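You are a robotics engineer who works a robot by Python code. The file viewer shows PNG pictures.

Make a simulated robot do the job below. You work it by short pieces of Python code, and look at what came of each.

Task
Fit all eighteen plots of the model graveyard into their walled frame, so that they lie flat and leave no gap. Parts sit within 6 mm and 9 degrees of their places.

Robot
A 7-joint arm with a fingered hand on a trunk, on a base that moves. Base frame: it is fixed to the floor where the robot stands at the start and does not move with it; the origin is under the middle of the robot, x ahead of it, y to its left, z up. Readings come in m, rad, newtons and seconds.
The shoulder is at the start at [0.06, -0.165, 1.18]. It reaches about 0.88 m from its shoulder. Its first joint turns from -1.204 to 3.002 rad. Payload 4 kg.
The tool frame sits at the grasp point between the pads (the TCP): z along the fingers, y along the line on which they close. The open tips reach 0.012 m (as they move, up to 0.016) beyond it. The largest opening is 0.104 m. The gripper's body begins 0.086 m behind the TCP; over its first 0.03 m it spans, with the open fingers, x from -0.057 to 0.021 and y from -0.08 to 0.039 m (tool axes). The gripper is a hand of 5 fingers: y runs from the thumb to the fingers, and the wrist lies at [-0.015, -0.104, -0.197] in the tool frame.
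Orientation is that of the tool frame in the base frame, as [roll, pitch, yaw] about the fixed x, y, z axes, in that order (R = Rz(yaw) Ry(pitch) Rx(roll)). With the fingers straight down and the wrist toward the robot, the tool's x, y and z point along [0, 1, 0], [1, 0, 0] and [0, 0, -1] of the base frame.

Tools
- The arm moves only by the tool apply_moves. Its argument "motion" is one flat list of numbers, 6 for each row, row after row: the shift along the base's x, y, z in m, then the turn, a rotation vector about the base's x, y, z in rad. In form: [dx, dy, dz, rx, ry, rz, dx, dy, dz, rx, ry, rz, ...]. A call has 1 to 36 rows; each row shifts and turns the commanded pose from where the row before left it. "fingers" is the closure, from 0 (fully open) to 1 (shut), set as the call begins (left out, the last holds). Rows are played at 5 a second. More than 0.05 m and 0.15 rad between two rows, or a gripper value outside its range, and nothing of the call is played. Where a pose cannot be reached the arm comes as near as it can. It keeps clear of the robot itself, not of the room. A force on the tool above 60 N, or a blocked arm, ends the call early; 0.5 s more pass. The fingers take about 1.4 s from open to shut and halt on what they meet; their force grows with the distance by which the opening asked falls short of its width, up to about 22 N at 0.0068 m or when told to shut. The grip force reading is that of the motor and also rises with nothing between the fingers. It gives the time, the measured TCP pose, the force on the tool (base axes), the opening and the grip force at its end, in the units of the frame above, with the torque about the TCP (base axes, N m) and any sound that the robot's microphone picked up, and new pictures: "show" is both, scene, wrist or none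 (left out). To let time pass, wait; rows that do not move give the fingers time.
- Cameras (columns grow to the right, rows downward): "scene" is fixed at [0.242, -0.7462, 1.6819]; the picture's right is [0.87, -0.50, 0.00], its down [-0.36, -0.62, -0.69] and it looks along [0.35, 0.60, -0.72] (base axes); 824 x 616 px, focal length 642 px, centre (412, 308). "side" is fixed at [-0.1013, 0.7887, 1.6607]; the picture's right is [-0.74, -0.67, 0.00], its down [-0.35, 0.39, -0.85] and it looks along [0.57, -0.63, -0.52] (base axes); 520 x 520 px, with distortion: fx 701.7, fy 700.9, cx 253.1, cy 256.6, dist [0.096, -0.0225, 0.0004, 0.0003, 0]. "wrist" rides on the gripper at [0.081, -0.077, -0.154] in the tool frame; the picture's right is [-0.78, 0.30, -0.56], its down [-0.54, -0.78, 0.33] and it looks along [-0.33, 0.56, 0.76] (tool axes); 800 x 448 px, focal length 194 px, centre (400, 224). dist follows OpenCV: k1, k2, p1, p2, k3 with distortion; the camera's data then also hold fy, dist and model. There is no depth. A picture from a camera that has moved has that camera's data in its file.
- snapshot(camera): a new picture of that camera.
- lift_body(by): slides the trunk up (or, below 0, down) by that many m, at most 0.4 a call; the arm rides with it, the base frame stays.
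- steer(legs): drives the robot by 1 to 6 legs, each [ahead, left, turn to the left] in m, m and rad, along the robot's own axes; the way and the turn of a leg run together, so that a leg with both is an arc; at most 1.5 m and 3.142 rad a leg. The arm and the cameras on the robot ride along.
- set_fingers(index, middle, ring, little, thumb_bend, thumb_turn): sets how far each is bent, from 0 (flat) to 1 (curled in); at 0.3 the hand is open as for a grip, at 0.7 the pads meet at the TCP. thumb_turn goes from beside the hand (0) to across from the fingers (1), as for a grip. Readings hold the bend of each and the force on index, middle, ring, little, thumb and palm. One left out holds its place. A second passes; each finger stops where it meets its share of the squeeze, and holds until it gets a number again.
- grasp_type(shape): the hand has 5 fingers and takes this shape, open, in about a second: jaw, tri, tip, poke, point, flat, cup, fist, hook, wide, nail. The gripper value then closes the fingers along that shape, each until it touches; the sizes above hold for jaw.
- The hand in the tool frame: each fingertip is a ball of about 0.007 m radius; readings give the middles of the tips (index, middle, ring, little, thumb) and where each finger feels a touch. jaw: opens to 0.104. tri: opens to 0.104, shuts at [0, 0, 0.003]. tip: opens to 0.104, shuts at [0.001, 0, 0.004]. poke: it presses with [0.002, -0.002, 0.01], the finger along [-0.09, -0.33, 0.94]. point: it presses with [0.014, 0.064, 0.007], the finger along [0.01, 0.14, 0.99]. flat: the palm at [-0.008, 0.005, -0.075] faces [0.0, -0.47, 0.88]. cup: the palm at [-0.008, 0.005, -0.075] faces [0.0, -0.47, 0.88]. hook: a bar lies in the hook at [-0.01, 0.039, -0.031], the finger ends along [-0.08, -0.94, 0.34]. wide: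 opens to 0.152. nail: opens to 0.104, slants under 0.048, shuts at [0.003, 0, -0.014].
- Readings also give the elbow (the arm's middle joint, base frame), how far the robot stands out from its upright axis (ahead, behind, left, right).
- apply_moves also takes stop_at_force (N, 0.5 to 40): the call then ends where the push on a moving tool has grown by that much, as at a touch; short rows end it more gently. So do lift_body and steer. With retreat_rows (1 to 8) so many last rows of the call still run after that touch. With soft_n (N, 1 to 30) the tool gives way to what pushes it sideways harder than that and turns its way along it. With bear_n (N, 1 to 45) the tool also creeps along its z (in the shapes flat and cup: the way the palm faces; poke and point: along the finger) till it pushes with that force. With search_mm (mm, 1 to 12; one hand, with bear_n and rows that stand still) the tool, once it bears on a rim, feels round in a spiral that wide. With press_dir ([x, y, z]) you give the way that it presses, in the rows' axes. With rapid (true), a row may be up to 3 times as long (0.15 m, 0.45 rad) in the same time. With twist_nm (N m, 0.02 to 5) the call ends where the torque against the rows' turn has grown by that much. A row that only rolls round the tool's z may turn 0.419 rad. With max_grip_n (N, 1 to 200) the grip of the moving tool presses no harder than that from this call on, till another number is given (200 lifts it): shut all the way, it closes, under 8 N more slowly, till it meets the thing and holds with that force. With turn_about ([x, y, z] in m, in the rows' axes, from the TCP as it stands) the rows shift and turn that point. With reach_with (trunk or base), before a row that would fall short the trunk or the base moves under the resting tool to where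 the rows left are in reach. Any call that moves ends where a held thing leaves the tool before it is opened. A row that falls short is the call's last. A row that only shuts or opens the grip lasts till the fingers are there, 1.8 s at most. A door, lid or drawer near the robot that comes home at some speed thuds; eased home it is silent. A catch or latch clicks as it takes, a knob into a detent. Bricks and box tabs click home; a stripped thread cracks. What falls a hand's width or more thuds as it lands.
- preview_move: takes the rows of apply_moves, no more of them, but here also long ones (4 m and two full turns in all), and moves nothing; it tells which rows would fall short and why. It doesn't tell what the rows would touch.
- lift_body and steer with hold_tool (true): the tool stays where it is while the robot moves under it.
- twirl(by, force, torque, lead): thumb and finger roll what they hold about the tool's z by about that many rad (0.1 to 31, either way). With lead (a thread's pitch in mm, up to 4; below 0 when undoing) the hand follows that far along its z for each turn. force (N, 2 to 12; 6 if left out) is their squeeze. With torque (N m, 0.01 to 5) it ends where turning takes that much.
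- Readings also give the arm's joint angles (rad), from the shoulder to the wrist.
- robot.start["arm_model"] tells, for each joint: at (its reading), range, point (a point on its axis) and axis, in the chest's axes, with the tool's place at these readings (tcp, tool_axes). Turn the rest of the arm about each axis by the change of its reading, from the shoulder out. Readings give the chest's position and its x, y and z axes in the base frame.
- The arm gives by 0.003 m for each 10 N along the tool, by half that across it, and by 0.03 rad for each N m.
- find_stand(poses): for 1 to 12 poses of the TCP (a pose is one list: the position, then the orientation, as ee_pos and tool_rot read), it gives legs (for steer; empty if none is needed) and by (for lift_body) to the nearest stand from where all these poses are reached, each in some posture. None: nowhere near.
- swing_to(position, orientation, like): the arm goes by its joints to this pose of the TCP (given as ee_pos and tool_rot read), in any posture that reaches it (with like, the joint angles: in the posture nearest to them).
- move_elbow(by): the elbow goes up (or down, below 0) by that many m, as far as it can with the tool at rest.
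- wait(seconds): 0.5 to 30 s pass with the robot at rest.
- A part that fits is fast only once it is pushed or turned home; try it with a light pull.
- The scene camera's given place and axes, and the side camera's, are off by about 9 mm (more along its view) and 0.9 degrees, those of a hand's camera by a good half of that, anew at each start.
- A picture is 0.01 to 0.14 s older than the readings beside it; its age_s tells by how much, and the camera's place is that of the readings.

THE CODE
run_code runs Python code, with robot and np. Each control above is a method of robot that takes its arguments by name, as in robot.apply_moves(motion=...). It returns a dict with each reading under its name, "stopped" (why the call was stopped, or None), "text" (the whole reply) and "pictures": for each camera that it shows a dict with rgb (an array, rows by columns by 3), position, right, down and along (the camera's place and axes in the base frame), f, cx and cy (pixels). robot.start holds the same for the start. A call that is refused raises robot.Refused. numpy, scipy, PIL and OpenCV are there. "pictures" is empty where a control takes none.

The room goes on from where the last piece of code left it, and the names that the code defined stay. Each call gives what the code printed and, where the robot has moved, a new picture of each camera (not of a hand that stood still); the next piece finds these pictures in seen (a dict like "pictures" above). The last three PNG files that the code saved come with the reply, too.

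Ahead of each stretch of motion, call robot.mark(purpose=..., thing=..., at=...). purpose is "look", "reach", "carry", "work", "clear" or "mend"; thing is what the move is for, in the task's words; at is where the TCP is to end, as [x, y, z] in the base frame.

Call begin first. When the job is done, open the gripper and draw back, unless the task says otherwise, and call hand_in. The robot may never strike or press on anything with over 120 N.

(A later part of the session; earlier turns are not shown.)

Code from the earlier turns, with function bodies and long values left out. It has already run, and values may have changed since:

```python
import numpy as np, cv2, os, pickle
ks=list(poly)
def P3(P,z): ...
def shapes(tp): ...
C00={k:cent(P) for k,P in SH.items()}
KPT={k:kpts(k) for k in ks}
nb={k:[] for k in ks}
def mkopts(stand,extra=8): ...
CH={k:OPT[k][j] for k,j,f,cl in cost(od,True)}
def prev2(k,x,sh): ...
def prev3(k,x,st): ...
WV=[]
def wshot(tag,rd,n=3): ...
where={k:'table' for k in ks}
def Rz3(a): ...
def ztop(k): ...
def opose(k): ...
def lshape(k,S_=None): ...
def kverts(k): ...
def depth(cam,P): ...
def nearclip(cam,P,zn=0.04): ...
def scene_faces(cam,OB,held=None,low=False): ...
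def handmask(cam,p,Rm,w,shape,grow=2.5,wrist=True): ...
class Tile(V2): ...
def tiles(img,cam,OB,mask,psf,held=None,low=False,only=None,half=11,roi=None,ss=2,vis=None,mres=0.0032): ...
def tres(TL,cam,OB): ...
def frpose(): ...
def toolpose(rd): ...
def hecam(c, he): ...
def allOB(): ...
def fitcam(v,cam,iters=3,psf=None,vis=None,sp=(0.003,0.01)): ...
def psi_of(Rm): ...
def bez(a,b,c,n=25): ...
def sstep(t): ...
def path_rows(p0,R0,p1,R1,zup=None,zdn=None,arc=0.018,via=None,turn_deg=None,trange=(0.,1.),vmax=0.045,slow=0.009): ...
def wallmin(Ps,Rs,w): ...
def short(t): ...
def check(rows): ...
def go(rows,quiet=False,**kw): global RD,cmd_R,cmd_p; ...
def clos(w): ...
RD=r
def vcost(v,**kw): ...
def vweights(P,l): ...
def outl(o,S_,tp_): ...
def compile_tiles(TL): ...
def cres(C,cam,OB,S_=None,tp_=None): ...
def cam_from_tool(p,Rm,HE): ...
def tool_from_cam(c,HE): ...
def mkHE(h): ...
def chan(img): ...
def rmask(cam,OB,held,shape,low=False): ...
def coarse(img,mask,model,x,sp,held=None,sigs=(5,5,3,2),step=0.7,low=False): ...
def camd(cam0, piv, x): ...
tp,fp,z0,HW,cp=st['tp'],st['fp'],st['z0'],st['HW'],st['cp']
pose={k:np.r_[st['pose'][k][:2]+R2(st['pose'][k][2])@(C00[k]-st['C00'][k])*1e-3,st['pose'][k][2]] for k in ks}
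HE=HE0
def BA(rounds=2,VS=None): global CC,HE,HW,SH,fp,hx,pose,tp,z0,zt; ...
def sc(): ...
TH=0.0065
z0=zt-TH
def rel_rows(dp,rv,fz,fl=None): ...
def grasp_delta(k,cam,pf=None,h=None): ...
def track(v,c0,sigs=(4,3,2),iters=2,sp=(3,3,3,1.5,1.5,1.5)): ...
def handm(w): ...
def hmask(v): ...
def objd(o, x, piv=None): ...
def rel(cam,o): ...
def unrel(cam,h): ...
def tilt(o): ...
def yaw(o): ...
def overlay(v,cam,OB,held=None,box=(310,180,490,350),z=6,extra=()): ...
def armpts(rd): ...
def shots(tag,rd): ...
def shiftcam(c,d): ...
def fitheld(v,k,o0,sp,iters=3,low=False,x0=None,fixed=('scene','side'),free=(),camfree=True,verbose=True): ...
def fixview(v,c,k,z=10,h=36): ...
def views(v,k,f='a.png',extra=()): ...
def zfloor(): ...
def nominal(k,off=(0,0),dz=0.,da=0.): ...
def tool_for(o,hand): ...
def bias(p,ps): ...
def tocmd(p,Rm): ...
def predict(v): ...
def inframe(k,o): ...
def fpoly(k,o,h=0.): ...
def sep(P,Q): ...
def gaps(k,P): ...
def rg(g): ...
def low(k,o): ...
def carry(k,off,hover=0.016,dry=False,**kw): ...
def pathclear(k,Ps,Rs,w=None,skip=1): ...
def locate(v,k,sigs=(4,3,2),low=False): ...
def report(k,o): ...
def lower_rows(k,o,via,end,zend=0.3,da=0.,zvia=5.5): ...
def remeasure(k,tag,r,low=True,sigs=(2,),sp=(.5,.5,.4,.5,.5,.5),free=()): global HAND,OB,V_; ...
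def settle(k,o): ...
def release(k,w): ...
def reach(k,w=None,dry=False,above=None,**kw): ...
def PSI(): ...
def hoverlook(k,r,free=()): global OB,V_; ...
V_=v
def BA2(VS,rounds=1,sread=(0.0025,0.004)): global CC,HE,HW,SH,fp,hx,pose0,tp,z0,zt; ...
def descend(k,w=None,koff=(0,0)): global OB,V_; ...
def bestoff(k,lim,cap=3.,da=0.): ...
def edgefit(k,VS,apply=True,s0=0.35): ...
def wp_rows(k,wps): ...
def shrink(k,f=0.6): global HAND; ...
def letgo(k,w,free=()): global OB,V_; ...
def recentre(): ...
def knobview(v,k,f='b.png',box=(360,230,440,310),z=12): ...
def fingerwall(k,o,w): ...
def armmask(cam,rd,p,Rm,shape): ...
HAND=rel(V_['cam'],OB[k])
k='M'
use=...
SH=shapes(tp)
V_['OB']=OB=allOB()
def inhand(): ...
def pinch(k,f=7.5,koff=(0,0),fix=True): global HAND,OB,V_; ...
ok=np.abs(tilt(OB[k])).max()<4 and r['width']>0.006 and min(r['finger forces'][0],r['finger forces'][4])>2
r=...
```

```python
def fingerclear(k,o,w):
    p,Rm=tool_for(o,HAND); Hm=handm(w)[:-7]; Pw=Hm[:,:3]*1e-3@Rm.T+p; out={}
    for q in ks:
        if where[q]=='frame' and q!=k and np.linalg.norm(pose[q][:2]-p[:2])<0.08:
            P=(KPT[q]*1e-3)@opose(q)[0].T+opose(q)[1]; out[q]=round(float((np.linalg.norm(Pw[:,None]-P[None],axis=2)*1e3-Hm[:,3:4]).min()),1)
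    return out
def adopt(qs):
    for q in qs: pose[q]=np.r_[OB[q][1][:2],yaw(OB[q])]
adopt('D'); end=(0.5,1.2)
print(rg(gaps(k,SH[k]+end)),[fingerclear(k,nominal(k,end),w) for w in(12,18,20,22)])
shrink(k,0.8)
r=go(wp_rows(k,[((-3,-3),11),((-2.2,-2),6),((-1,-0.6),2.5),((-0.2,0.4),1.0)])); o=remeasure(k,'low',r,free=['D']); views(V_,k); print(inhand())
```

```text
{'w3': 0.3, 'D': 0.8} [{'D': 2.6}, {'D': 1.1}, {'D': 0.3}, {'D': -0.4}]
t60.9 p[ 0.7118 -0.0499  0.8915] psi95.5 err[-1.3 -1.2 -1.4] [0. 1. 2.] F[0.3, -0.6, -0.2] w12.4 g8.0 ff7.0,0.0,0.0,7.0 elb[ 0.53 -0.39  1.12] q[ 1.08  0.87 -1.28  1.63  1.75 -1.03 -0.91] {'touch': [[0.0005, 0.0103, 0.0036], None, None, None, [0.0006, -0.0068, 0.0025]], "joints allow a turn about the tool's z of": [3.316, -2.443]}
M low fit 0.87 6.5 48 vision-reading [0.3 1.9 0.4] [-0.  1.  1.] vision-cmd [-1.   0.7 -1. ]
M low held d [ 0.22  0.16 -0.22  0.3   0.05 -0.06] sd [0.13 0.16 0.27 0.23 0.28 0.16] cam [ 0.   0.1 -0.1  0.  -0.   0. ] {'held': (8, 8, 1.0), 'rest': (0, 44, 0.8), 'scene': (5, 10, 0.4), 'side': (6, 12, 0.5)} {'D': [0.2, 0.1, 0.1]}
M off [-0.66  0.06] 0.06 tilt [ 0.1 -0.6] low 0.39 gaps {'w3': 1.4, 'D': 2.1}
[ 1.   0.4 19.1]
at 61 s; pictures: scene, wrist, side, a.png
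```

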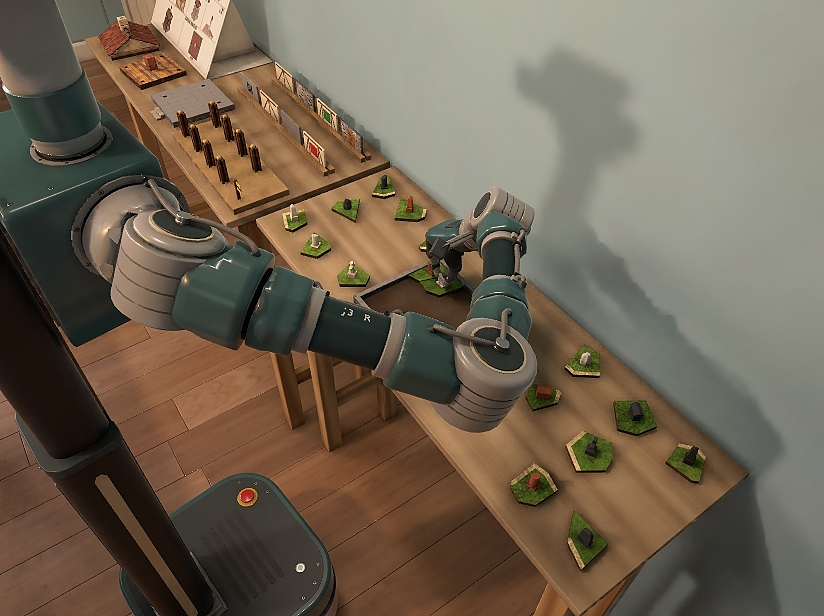

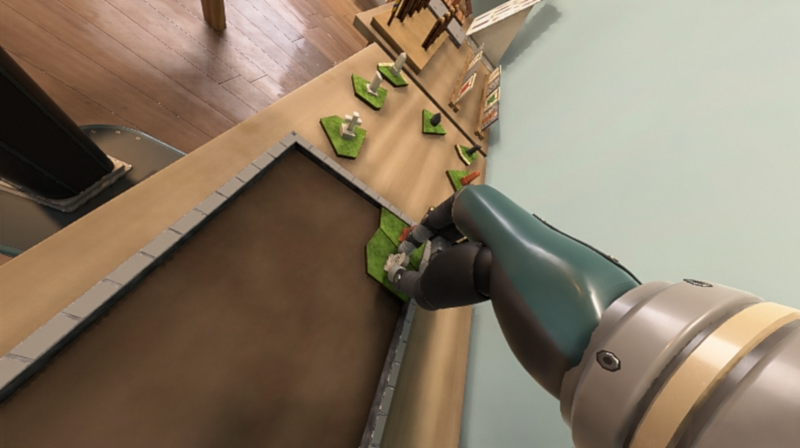

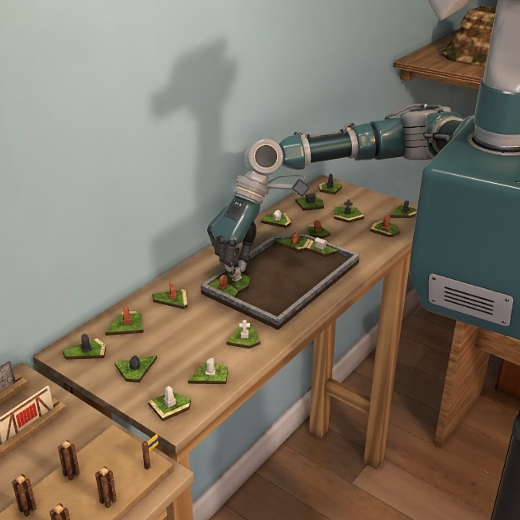

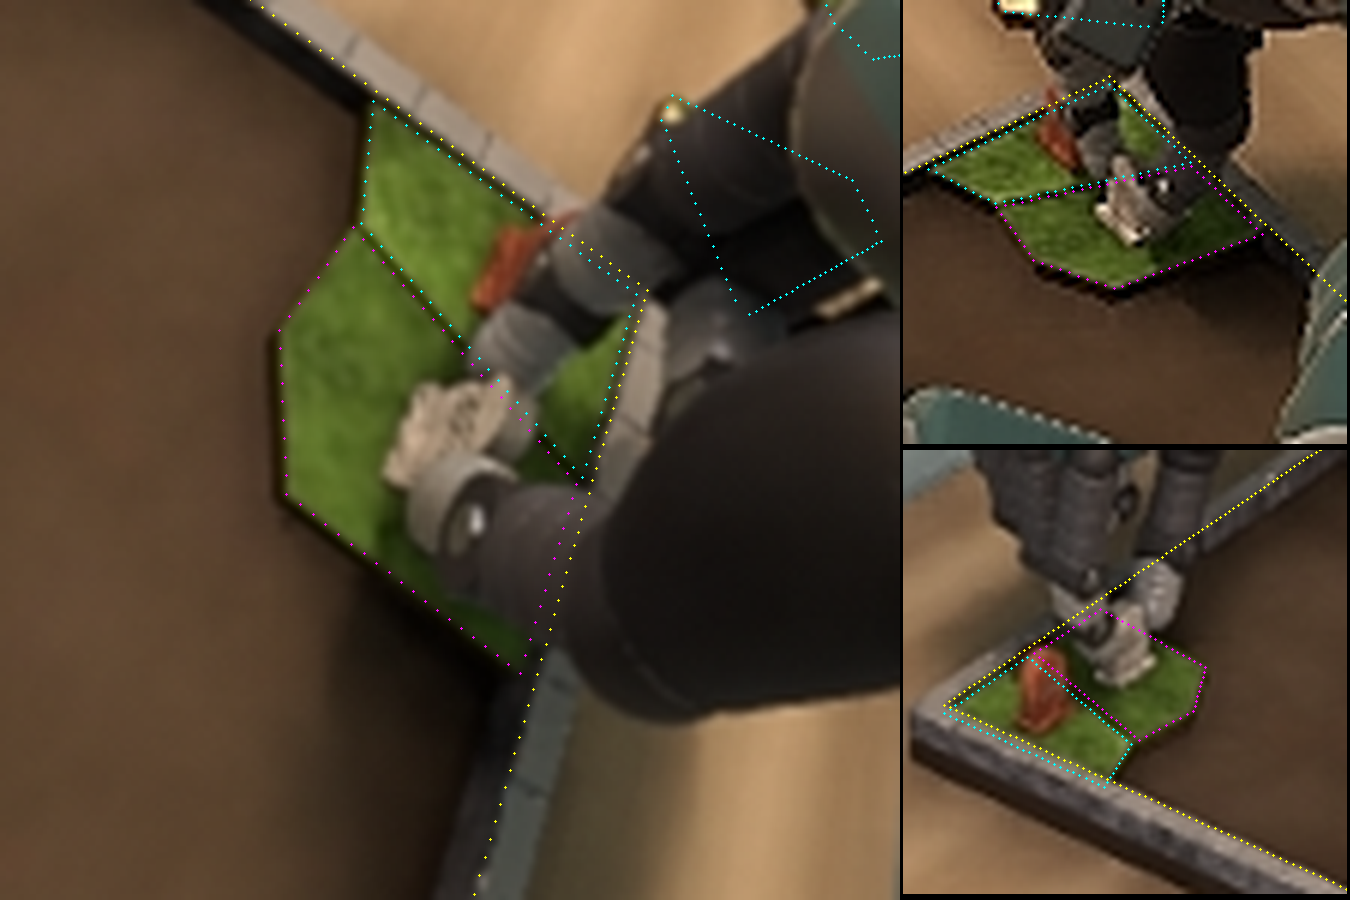

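```python
adopt('D'); shrink(k,0.5)
r=go(wp_rows(k,[((0.7,1.3),0.7),((0.7,1.3),-0.1)])); o=remeasure(k,'set',r,sigs=None,sp=(.4,.4,.3,.4,.4,.5),free=['D']); views(V_,k)
if np.abs(inframe(k,o)[0]-end).max()<0.9 and low(k,o)<0.9:
    letgo(k,20,['D'])
    if max(RD['finger forces'])<1.0:
        k='R'; CH[k]['h']=14.5; r=reach(k)
        if r: hoverlook(k,r)
```

```text
t61.7 p[ 0.714  -0.0475  0.8916] psi95.4 err[-0.4 -0.2 -0.5] [ 6. -0.  1.] F[-0.8, -0.8, 1.7] w12.4 g8.1 ff6.5,0.1,0.0,7.5 elb[ 0.53 -0.39  1.12] q[ 1.08  0.86 -1.28  1.62  1.75 -1.03 -0.91] {'touch': [[0.002, 0.0091, 0.0042], None, None, None, [0.0006, -0.0074, 0.0027]], "joints allow a turn about the tool's z of": [3.316, -2.443]}
M set fit 0.95 7.6 47 vision-reading [-0.4  1.5  0. ] [-0.  3.  4.] vision-cmd [-0.8  1.3 -0.5]
M set held d [-0.4  -0.43 -0.02 -0.19  0.19  0.03] sd [0.13 0.16 0.23 0.25 0.26 0.16] cam [-0.3 -0.2  0.3 -0.1 -0.2 -0.1] {'held': (8, 8, 0.9), 'rest': (0, 42, 0.8), 'scene': (5, 10, 0.4), 'side': (5, 11, 0.5)} {'D': [-0.4, 0.1, -0.1]}
M off [0.52 1.48] 0.13 tilt [0.5 0. ] low 0.23 gaps {'w3': 0.2, 'D': 0.7}
t63.0 p[ 0.7122 -0.0472  0.8907] psi95.5 err[-2.2  0.1 -1.4] [5. 2. 3.] F[0.1, 0.2, 0.7] w18.5 g0.1 ff0.0,0.0,0.0,0.1 elb[ 0.53 -0.39  1.12] q[ 1.08  0.86 -1.29  1.62  1.75 -1.03 -0.91] {'mean force': [-0.18, -0.53, 0.44], "joints allow a turn about the tool's z of": [3.316, -2.443]}
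M open fit 1.03 8.3 52 vision-reading [0.4 1.4 0.9] [-1. -0.  0.] vision-cmd [-1.8  1.5 -0.5]
M open held d [0. 0. 0. 0. 0. 0.] sd [1. 1. 1. 1. 1. 1.] cam [ 0.5  0.1 -0.1  0.1  0.2  0.1] {'rest': (0, 50, 1.0), 'scene': (0, 9, 0.4), 'side': (0, 11, 0.4)} {'M': [0.1, -0.1, 0.1], 'D': [-0.0, -0.0, -0.0]}
M off [0.54 1.34] 0.25 tilt [0. 0.] low 0.0 gaps {'w3': 0.1, 'D': 0.7}
D off [0.65 0.89] -0.22 tilt [0. 0.] low 0.0 gaps {'w3': 0.0, 'w4': -0.3, 'M': 0.7}
26 rows; wall 73 clear (8.8, 'M') 
t68.7 p[ 0.6266 -0.5347  0.9003] psi-80.9 err[-2.2 -0.6 -3.2] [ 3.  4. -4.] F[0.2, 0.0, -0.9] w18.7 g0.1 ff0.1,0.0,0.0,0.0 elb[ 0.33 -0.53  1.25] q[ 0.92  1.69 -1.38  1.89  0.85 -1.35  2.05] {"joints allow a turn about the tool's z of": [1.571, -1.222]}
R hover fit 1.37 5.2 54 vision-reading [ 0.7 -1.2  0.3] [1. 1. 1.] vision-cmd [-1.5 -1.8 -2.9]
R hover held d [0. 0. 0. 0. 0. 0.] sd [1. 1. 1. 1. 1. 1.] cam [ 0.  -0.   0.1 -0.1  0.1  0.1] {'rest': (0, 54, 1.4)} {'R': [-0.2, -0.5, -0.2]}
to go [  0.5   0.3 -23. ] [-3. -4. -4.]
at 69 s; pictures: scene, wrist, side, b.png, a.png
```

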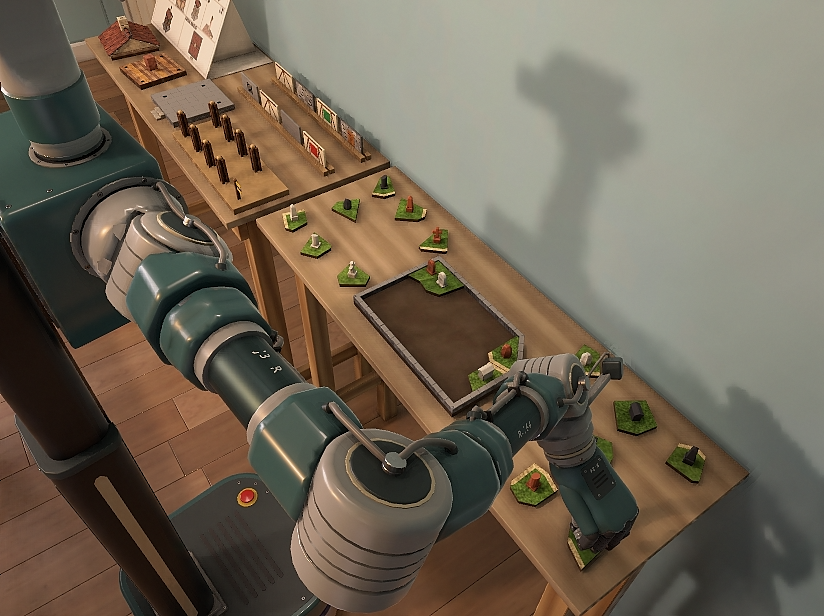

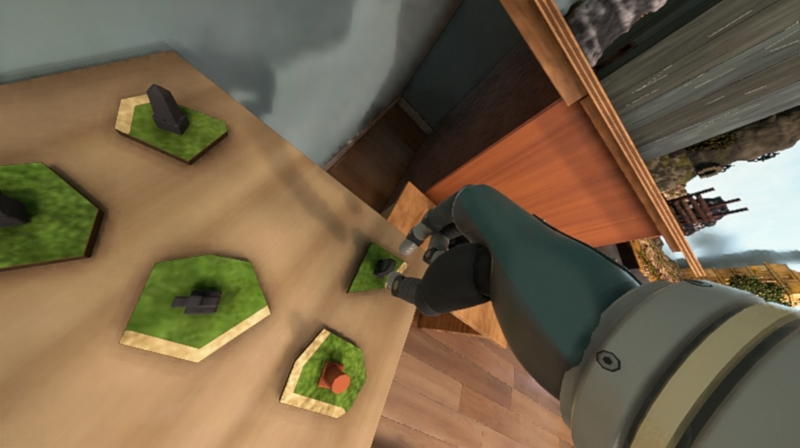

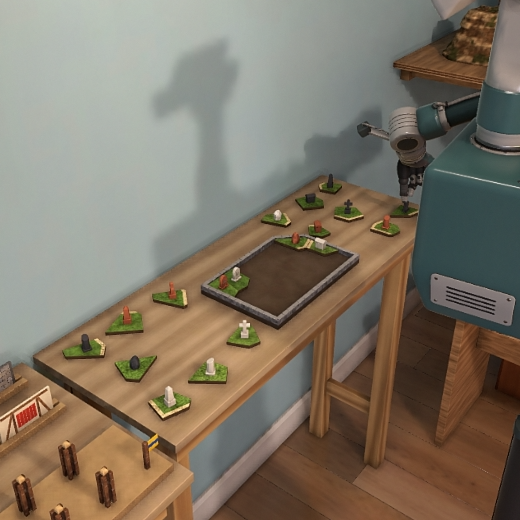

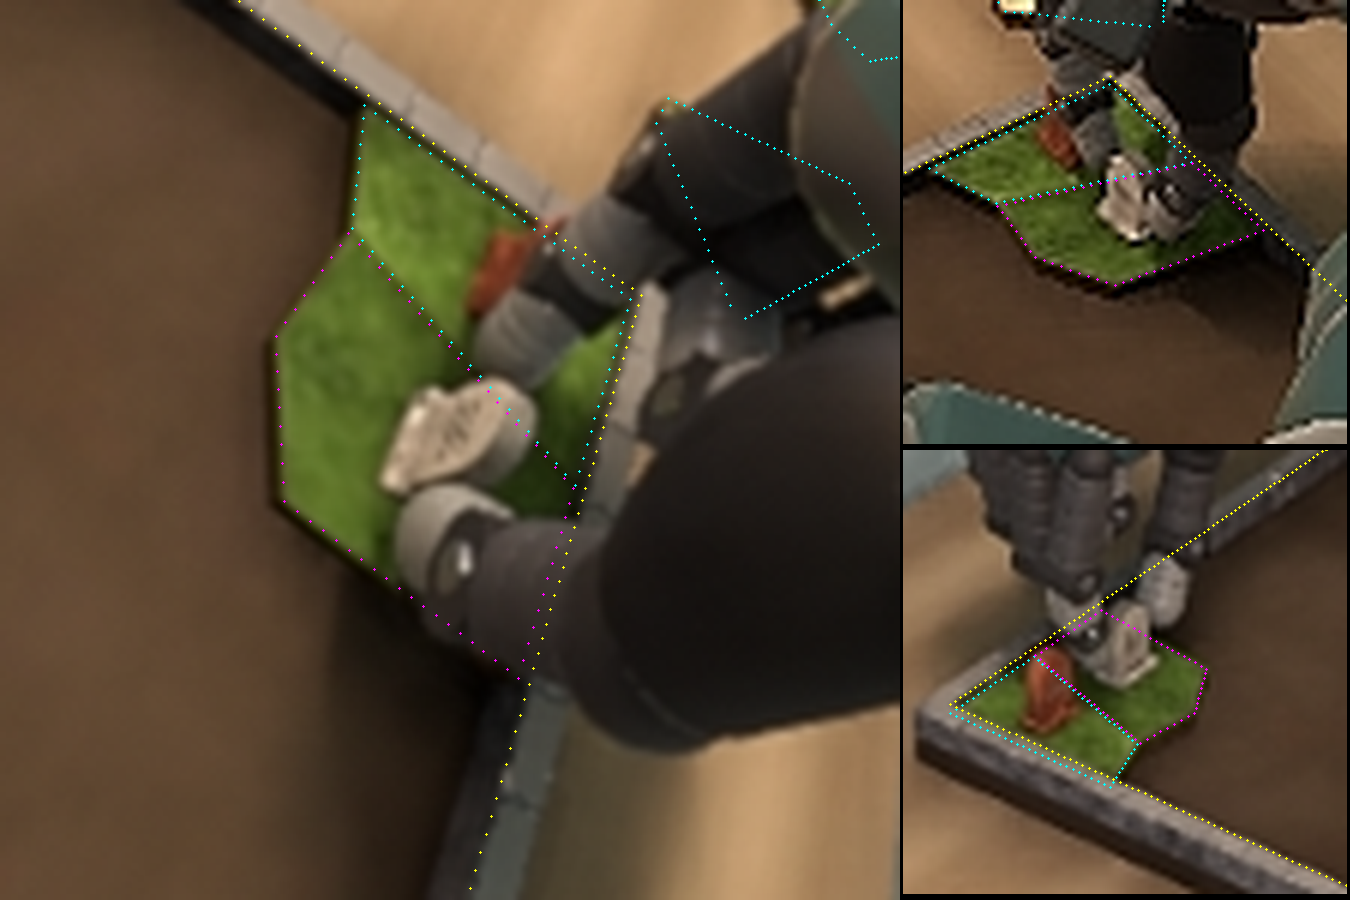

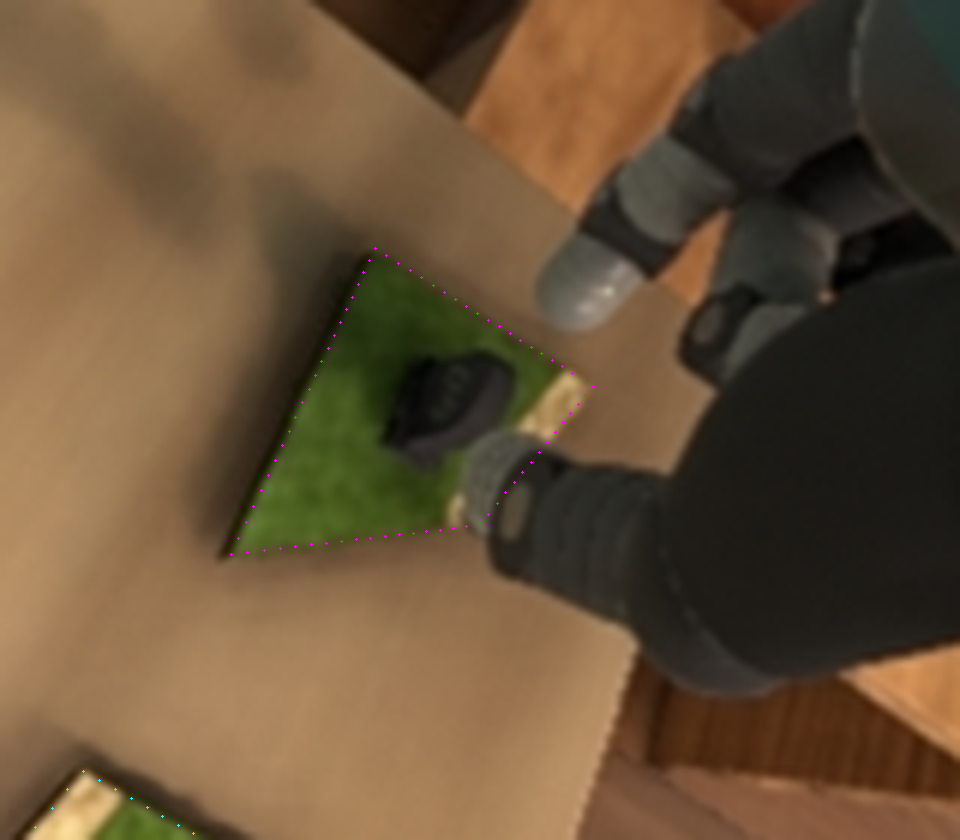

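```python
def near(k,r=0.075): return [q for q in ks if where[q]=='frame' and q!=k and np.linalg.norm(C00[q]-C00[k])<r*1e3 and q in nb[k]]
def grab(k,via,w=None,hover=0.014,koff=(0,0),**kw):
    global OB
    e=descend(k,w,koff); edgefit(k,WV[-2:],s0=0.2); V_['OB']=OB=allOB(); knobview(V_,k,'c.png')
    if abs(e[0])>2.5 or abs(e[1])>3 or abs(e[2])>3.5 or np.abs(RD['contact_force']).max()>2.5 or max(RD['finger forces'])>0.6: print('not closing'); return
    r=pinch(k,koff=koff)
    if not(np.abs(tilt(OB[k])).max()<4 and r['width']>0.001 and min(r['finger forces'][0],r['finger forces'][4])>1.2): print('check the grip'); return
    return bring(k,via,hover,**kw)
def bring(k,via,hover=0.014,**kw):
    shrink(k); r=carry(k,via,hover=hover,**kw)
    if r:
        o=remeasure(k,'over',r,low=False,sigs=(4,3,2),sp=(.8,.8,.8,.7,.7,.9),free=near(k)); adopt(near(k)); views(V_,k,'b.png'); print(inhand(),{q:inframe(q,opose(q)) for q in near(k)}); return o
o=grab(k,(3.5,-3.5),w=29)
```

```text
t70.0 p[ 0.6288 -0.5339  0.8802] psi-80.6 err[-0.5 -0.1 -0.3] [1. 1. 5.] F[0.0, 0.4, 0.6] w27.3 g0.0 ff0.1,0.0,0.1,0.0 elb[ 0.33 -0.53  1.24] q[ 0.89  1.66 -1.4   1.87  0.82 -1.32  2.1 ] {"joints allow a turn about the tool's z of": [1.396, -1.222]}
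R down fit 1.52 5.3 53 vision-reading [-0.8 -0.7 -0.2] [ 3.  2. -1.] vision-cmd [-1.2 -0.8 -0.4]
left to go, tool axes [-0.3  1.   2.3] [-0.  3. -6.]
R edges [-0.01  0.03 -0.01  0.02] pose [-0.11  0.04 -0.06]
t71.7 p[ 0.6286 -0.5348  0.8783] psi-81.2 err[-0.4 -0.   0.1] [-5.  4.  2.] F[0.7, -0.2, 0.1] w12.3 g7.0 ff6.6,0.1,0.0,6.7 elb[ 0.34 -0.53  1.24] q[ 0.88  1.65 -1.4   1.86  0.82 -1.33  2.1 ] {'mean force': [0.04, 0.44, 0.14], 'touch': [[0.0002, 0.0076, 0.0039], None, None, None, [-0.0001, -0.007, 0.0032]], "joints allow a turn about the tool's z of": [1.396, -1.222]}
R shut fit 1.52 5.5 50 vision-reading [-0.4 -0.6 -0.2] [2. 2. 1.] vision-cmd [-0.9 -0.7 -0.1]
R shut held d [ 0.26  0.28  0.3   0.29 -0.52  0.41] sd [0.12 0.14 0.23 0.21 0.29 0.09] cam [ 0.1 -0.  -0.   0.1 -0.   0.1] {'held': (9, 9, 0.6), 'rest': (0, 50, 1.6), 'scene': (2, 6, 0.4), 'side': (4, 6, 0.5)} {}
tilt [-1.  -0.6] lowest corner over table 0.14 in hand [ 0.2 -0.3 16.9] [0.0014, 0.0129, 0.0035] [0.0, -0.0124, 0.0023]
27 rows; wall 166 clear (29.6, 'Q') 
t77.5 p[ 0.5961 -0.031   0.9034] psi93.9 err[-0.6 -0.9  0.6] [ 2. -1.  3.] F[-0.3, 0.5, -0.4] w12.3 g7.7 ff6.4,0.1,0.0,6.4 elb[ 0.5  -0.43  1.13] q[ 1.01  1.01 -1.34  2.09  1.48 -0.9  -0.5 ] {'touch': [[0.0, 0.0089, 0.0045], None, None, None, [-0.0002, -0.0072, 0.0032]], "joints allow a turn about the tool's z of": [1.92, -3.142]}
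R over fit 0.84 6.6 29 vision-reading [-0.2  1.6 -0.1] [-2.  0.  1.] vision-cmd [-0.7  0.7  0.5]
R over held d [-0.09 -0.08 -0.37 -0.4  -0.3   0.02] sd [0.15 0.17 0.29 0.22 0.21 0.09] cam [-0.1 -0.1 -0.2  0.3 -0.2  0.2] {'held': (9, 9, 1.0), 'rest': (0, 26, 1.0), 'scene': (3, 5, 0.5), 'side': (8, 18, 0.5)} {}
R off [ 2.92 -3.64] 0.23 tilt [-0.7  0.8] low 13.49 gaps {'w0': 3.7, 'w4': 4.3}
[ 0.3 -0.3 17.1] {}
at 78 s; pictures: scene, wrist, side, c.png, a.png, b.png
```

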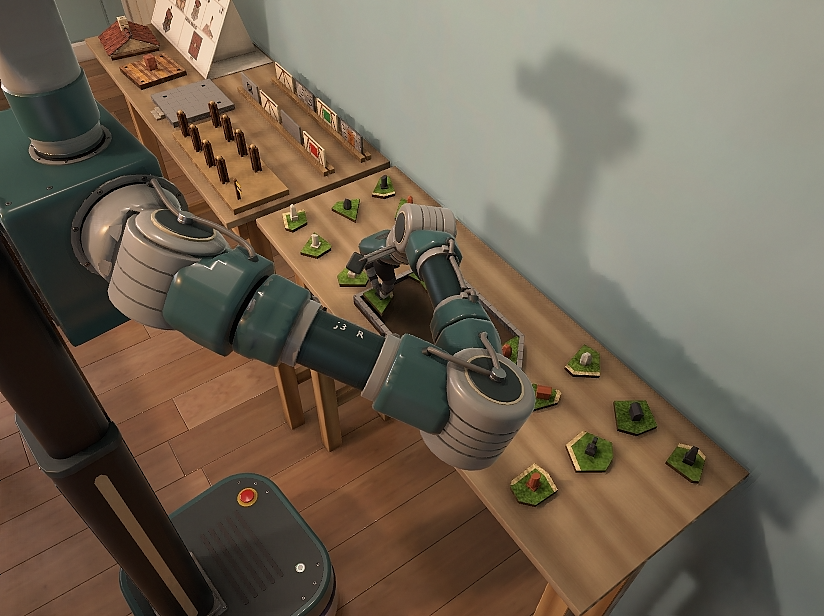

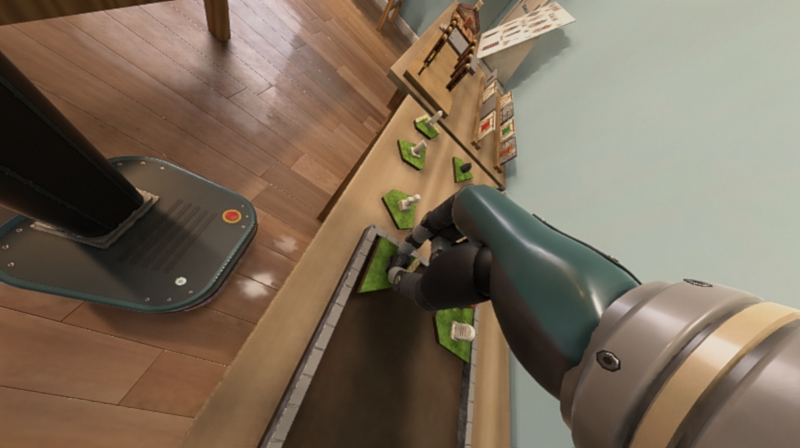

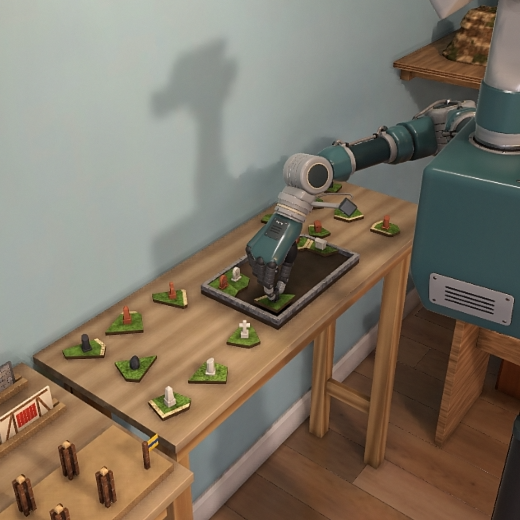

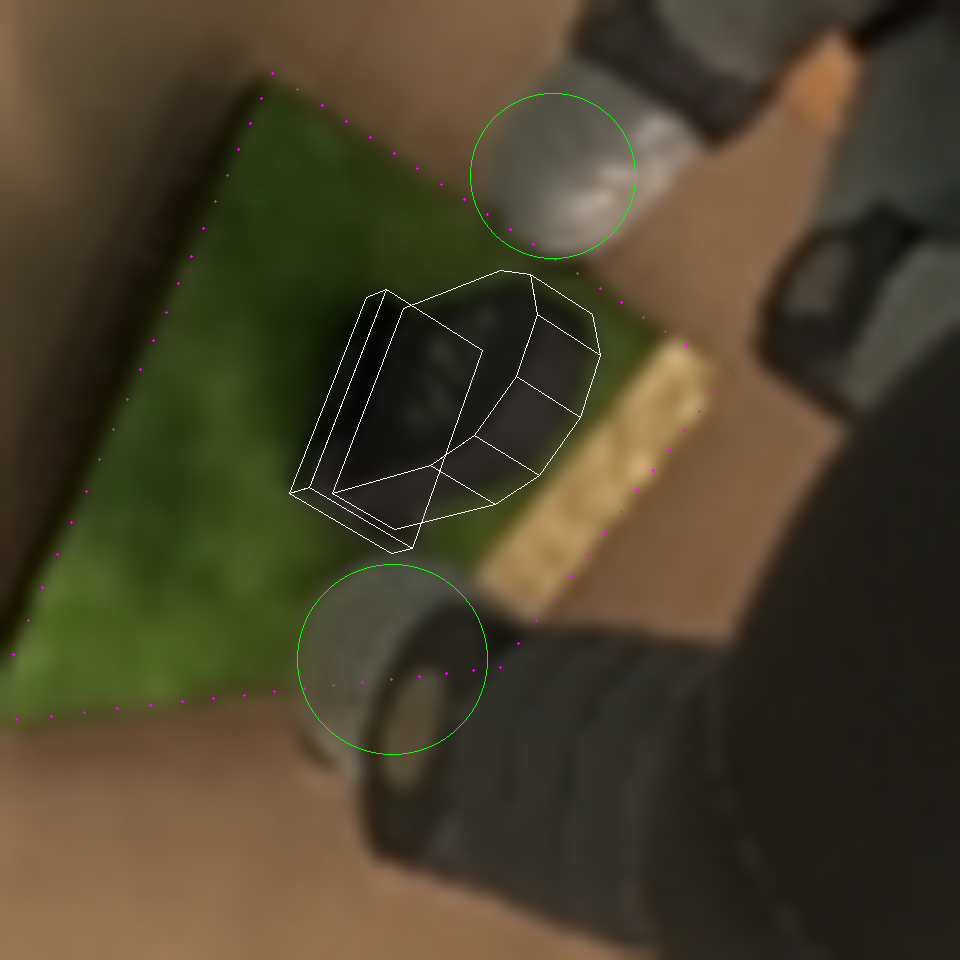

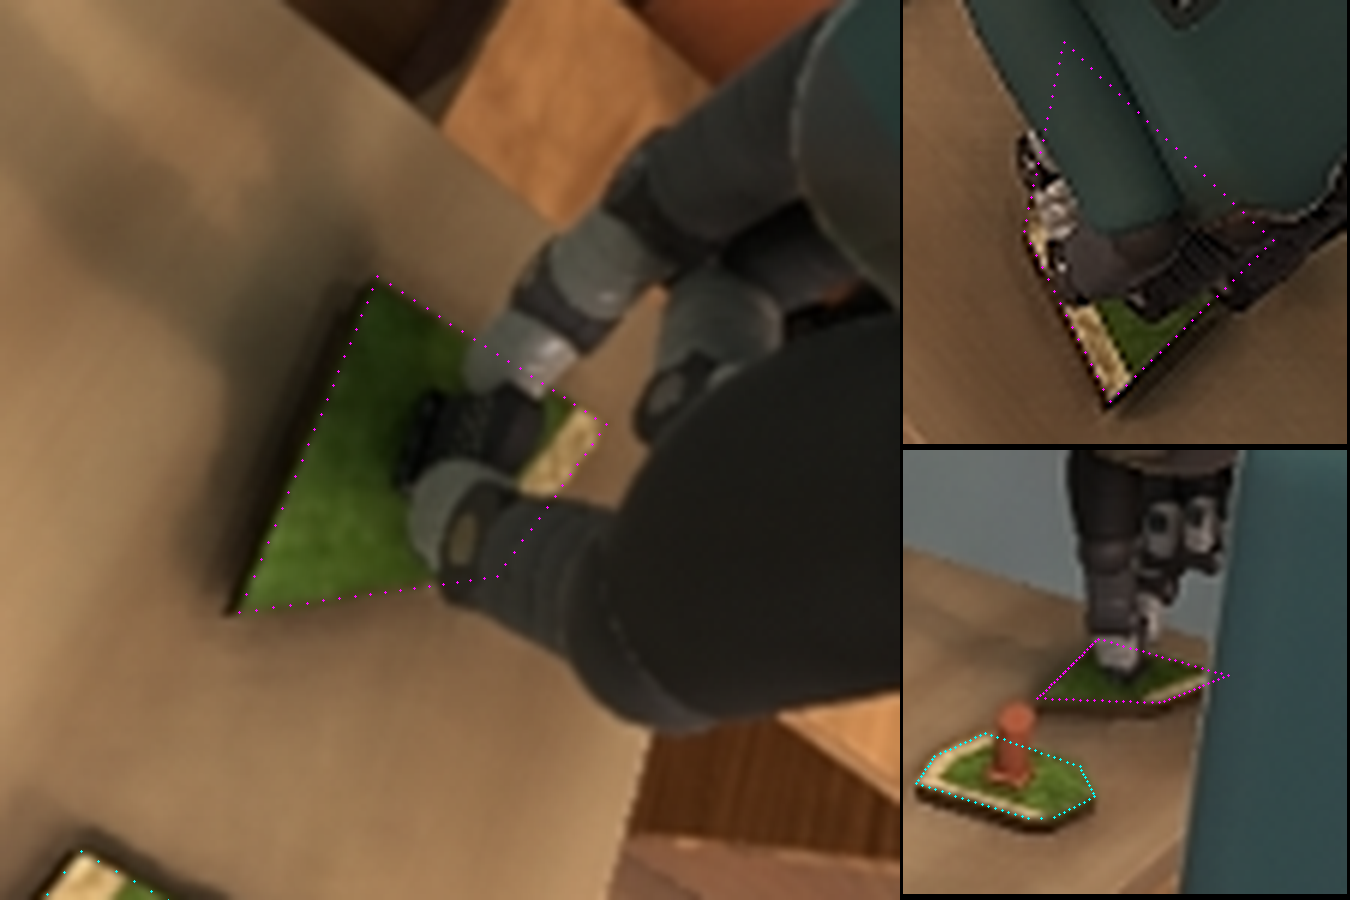

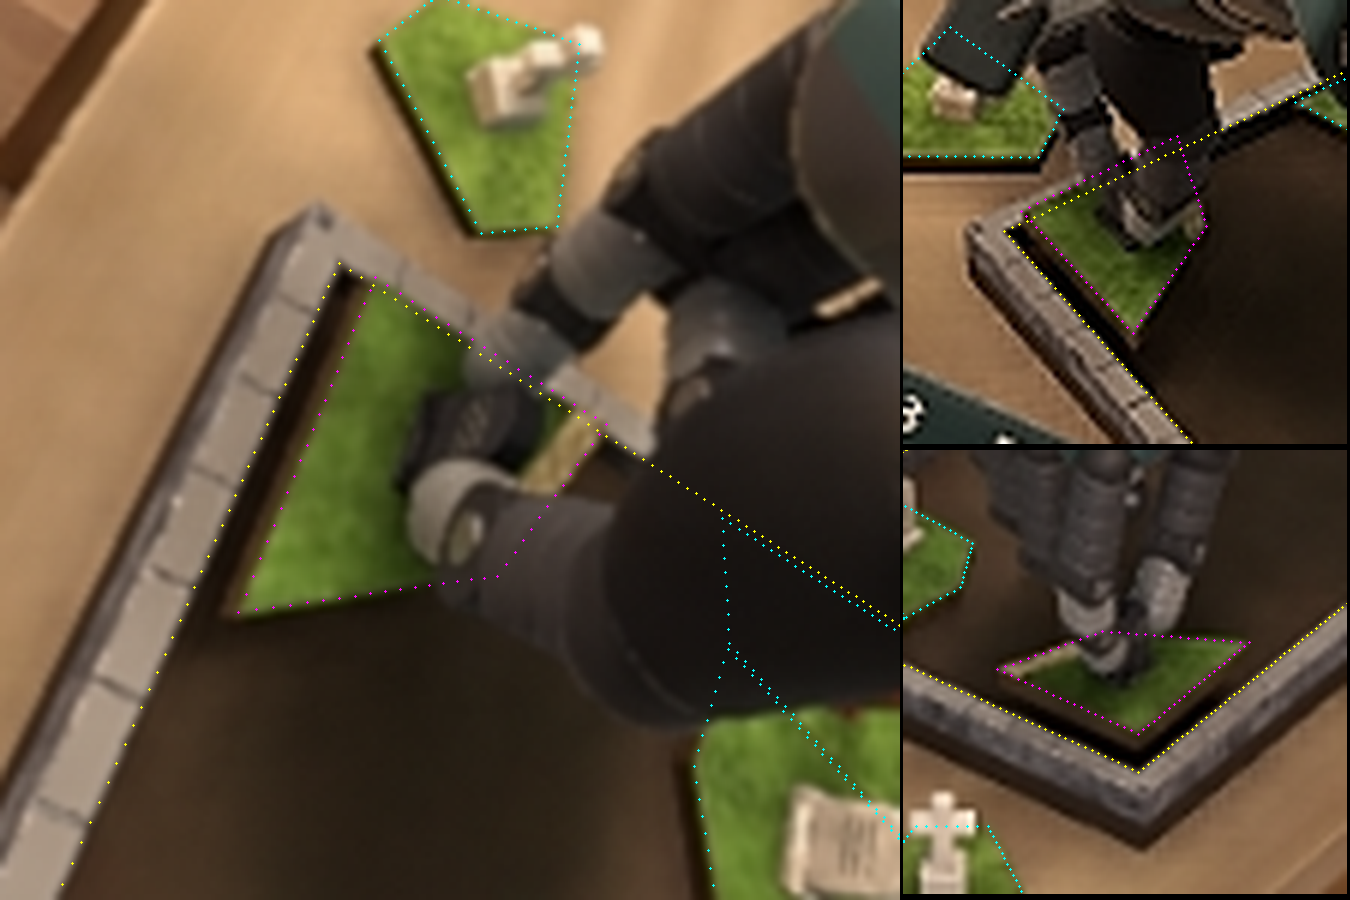

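```python
def fmag(): return float(np.linalg.norm(RD['contact_force']))
def seat(k,via,end,da=0.,tol=0.8,pre=0.25):
    """slanted way down to just over the floor, a look, then the last bit"""
    via=np.array(via,float); end=np.array(end,float); nr=near(k); shrink(k,0.8); mixo=lambda t:end+(via-end)*t
    print('gaps via',rg(gaps(k,SH[k]+via)),'end',rg(gaps(k,SH[k]+end)),'fingers',fingerclear(k,nominal(k,end),RD['width']*1e3+7),fingerwall(k,nominal(k,end),RD['width']*1e3+7))
    l0=low(k,OB[k]); wps=([(via,min(l0-1.5,11),da)] if l0>9 else [])+[(mixo(0.9),5.5,da),(mixo(0.5),2.8,da),(mixo(pre),1.4,da)]
    r=go(wp_rows(k,wps)); o=remeasure(k,'low',r,free=nr); adopt(nr)
    if fmag()>3 or low(k,o)>4.5: views(V_,k); print('CHECK'); return False
    return finish(k,end,da,tol)
def finish(k,end,da=0.,tol=0.8):
    nr=near(k); shrink(k,0.5); l=low(k,OB[k])
    r=go(wp_rows(k,[(end,max(0.8,min(l,1.2)),da),(end,0.0,da)])); o=remeasure(k,'set',r,sigs=None,sp=(.4,.4,.3,.4,.4,.5),free=nr); adopt(nr); views(V_,k)
    return np.abs(inframe(k,o)[0]-end).max()<tol and low(k,o)<1.0
def onward(k,w,nxt,w2=None,**kw):
    letgo(k,w,near(k))
    if max(RD['finger forces'])>1.0: print('a finger touches'); return
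    if nxt:
        r=reach(nxt,w=w2,**kw)
        if r: hoverlook(nxt,r); return True
if seat(k,(3,-3),(-0.6,0.7)):
    if onward(k,22,'L'): k='L'
```

```text
gaps via {'w0': 3.8, 'w4': 3.7} end {'w0': 0.2, 'w4': 0.0} fingers {} 5.6
t79.3 p[ 0.5933 -0.0273  0.8889] psi93.7 err[-0.7 -0.3 -1.2] [ 1. -2.  4.] F[0.5, -0.6, 3.3] w12.3 g7.4 ff6.4,0.0,0.0,7.2 elb[ 0.49 -0.43  1.12] q[ 0.98  0.99 -1.34  2.07  1.46 -0.87 -0.51] {'touch': [[0.0003, 0.0071, 0.0038], None, None, None, [-0.0002, -0.0074, 0.0029]], "joints allow a turn about the tool's z of": [1.92, -3.142]}
R low fit 0.78 6.4 29 vision-reading [0.  1.8 0.1] [-1.  1.  0.] vision-cmd [-0.6  1.5 -1.1]
R low held d [ 0.67  0.14  0.05 -0.05 -0.21  0.08] sd [0.16 0.17 0.28 0.22 0.28 0.09] cam [ 0.1 -0.1 -0.1  0.1 -0.1 -0. ] {'held': (9, 9, 0.8), 'rest': (0, 26, 0.9), 'scene': (3, 3, 0.7), 'side': (6, 16, 0.6)} {}
R off [1.22 0.79] 0.12 tilt [-0.3  0.2] low -0.23 gaps {'w0': 2.0, 'w4': -0.1}
CHECK
at 79 s; pictures: scene, wrist, side, a.png
```

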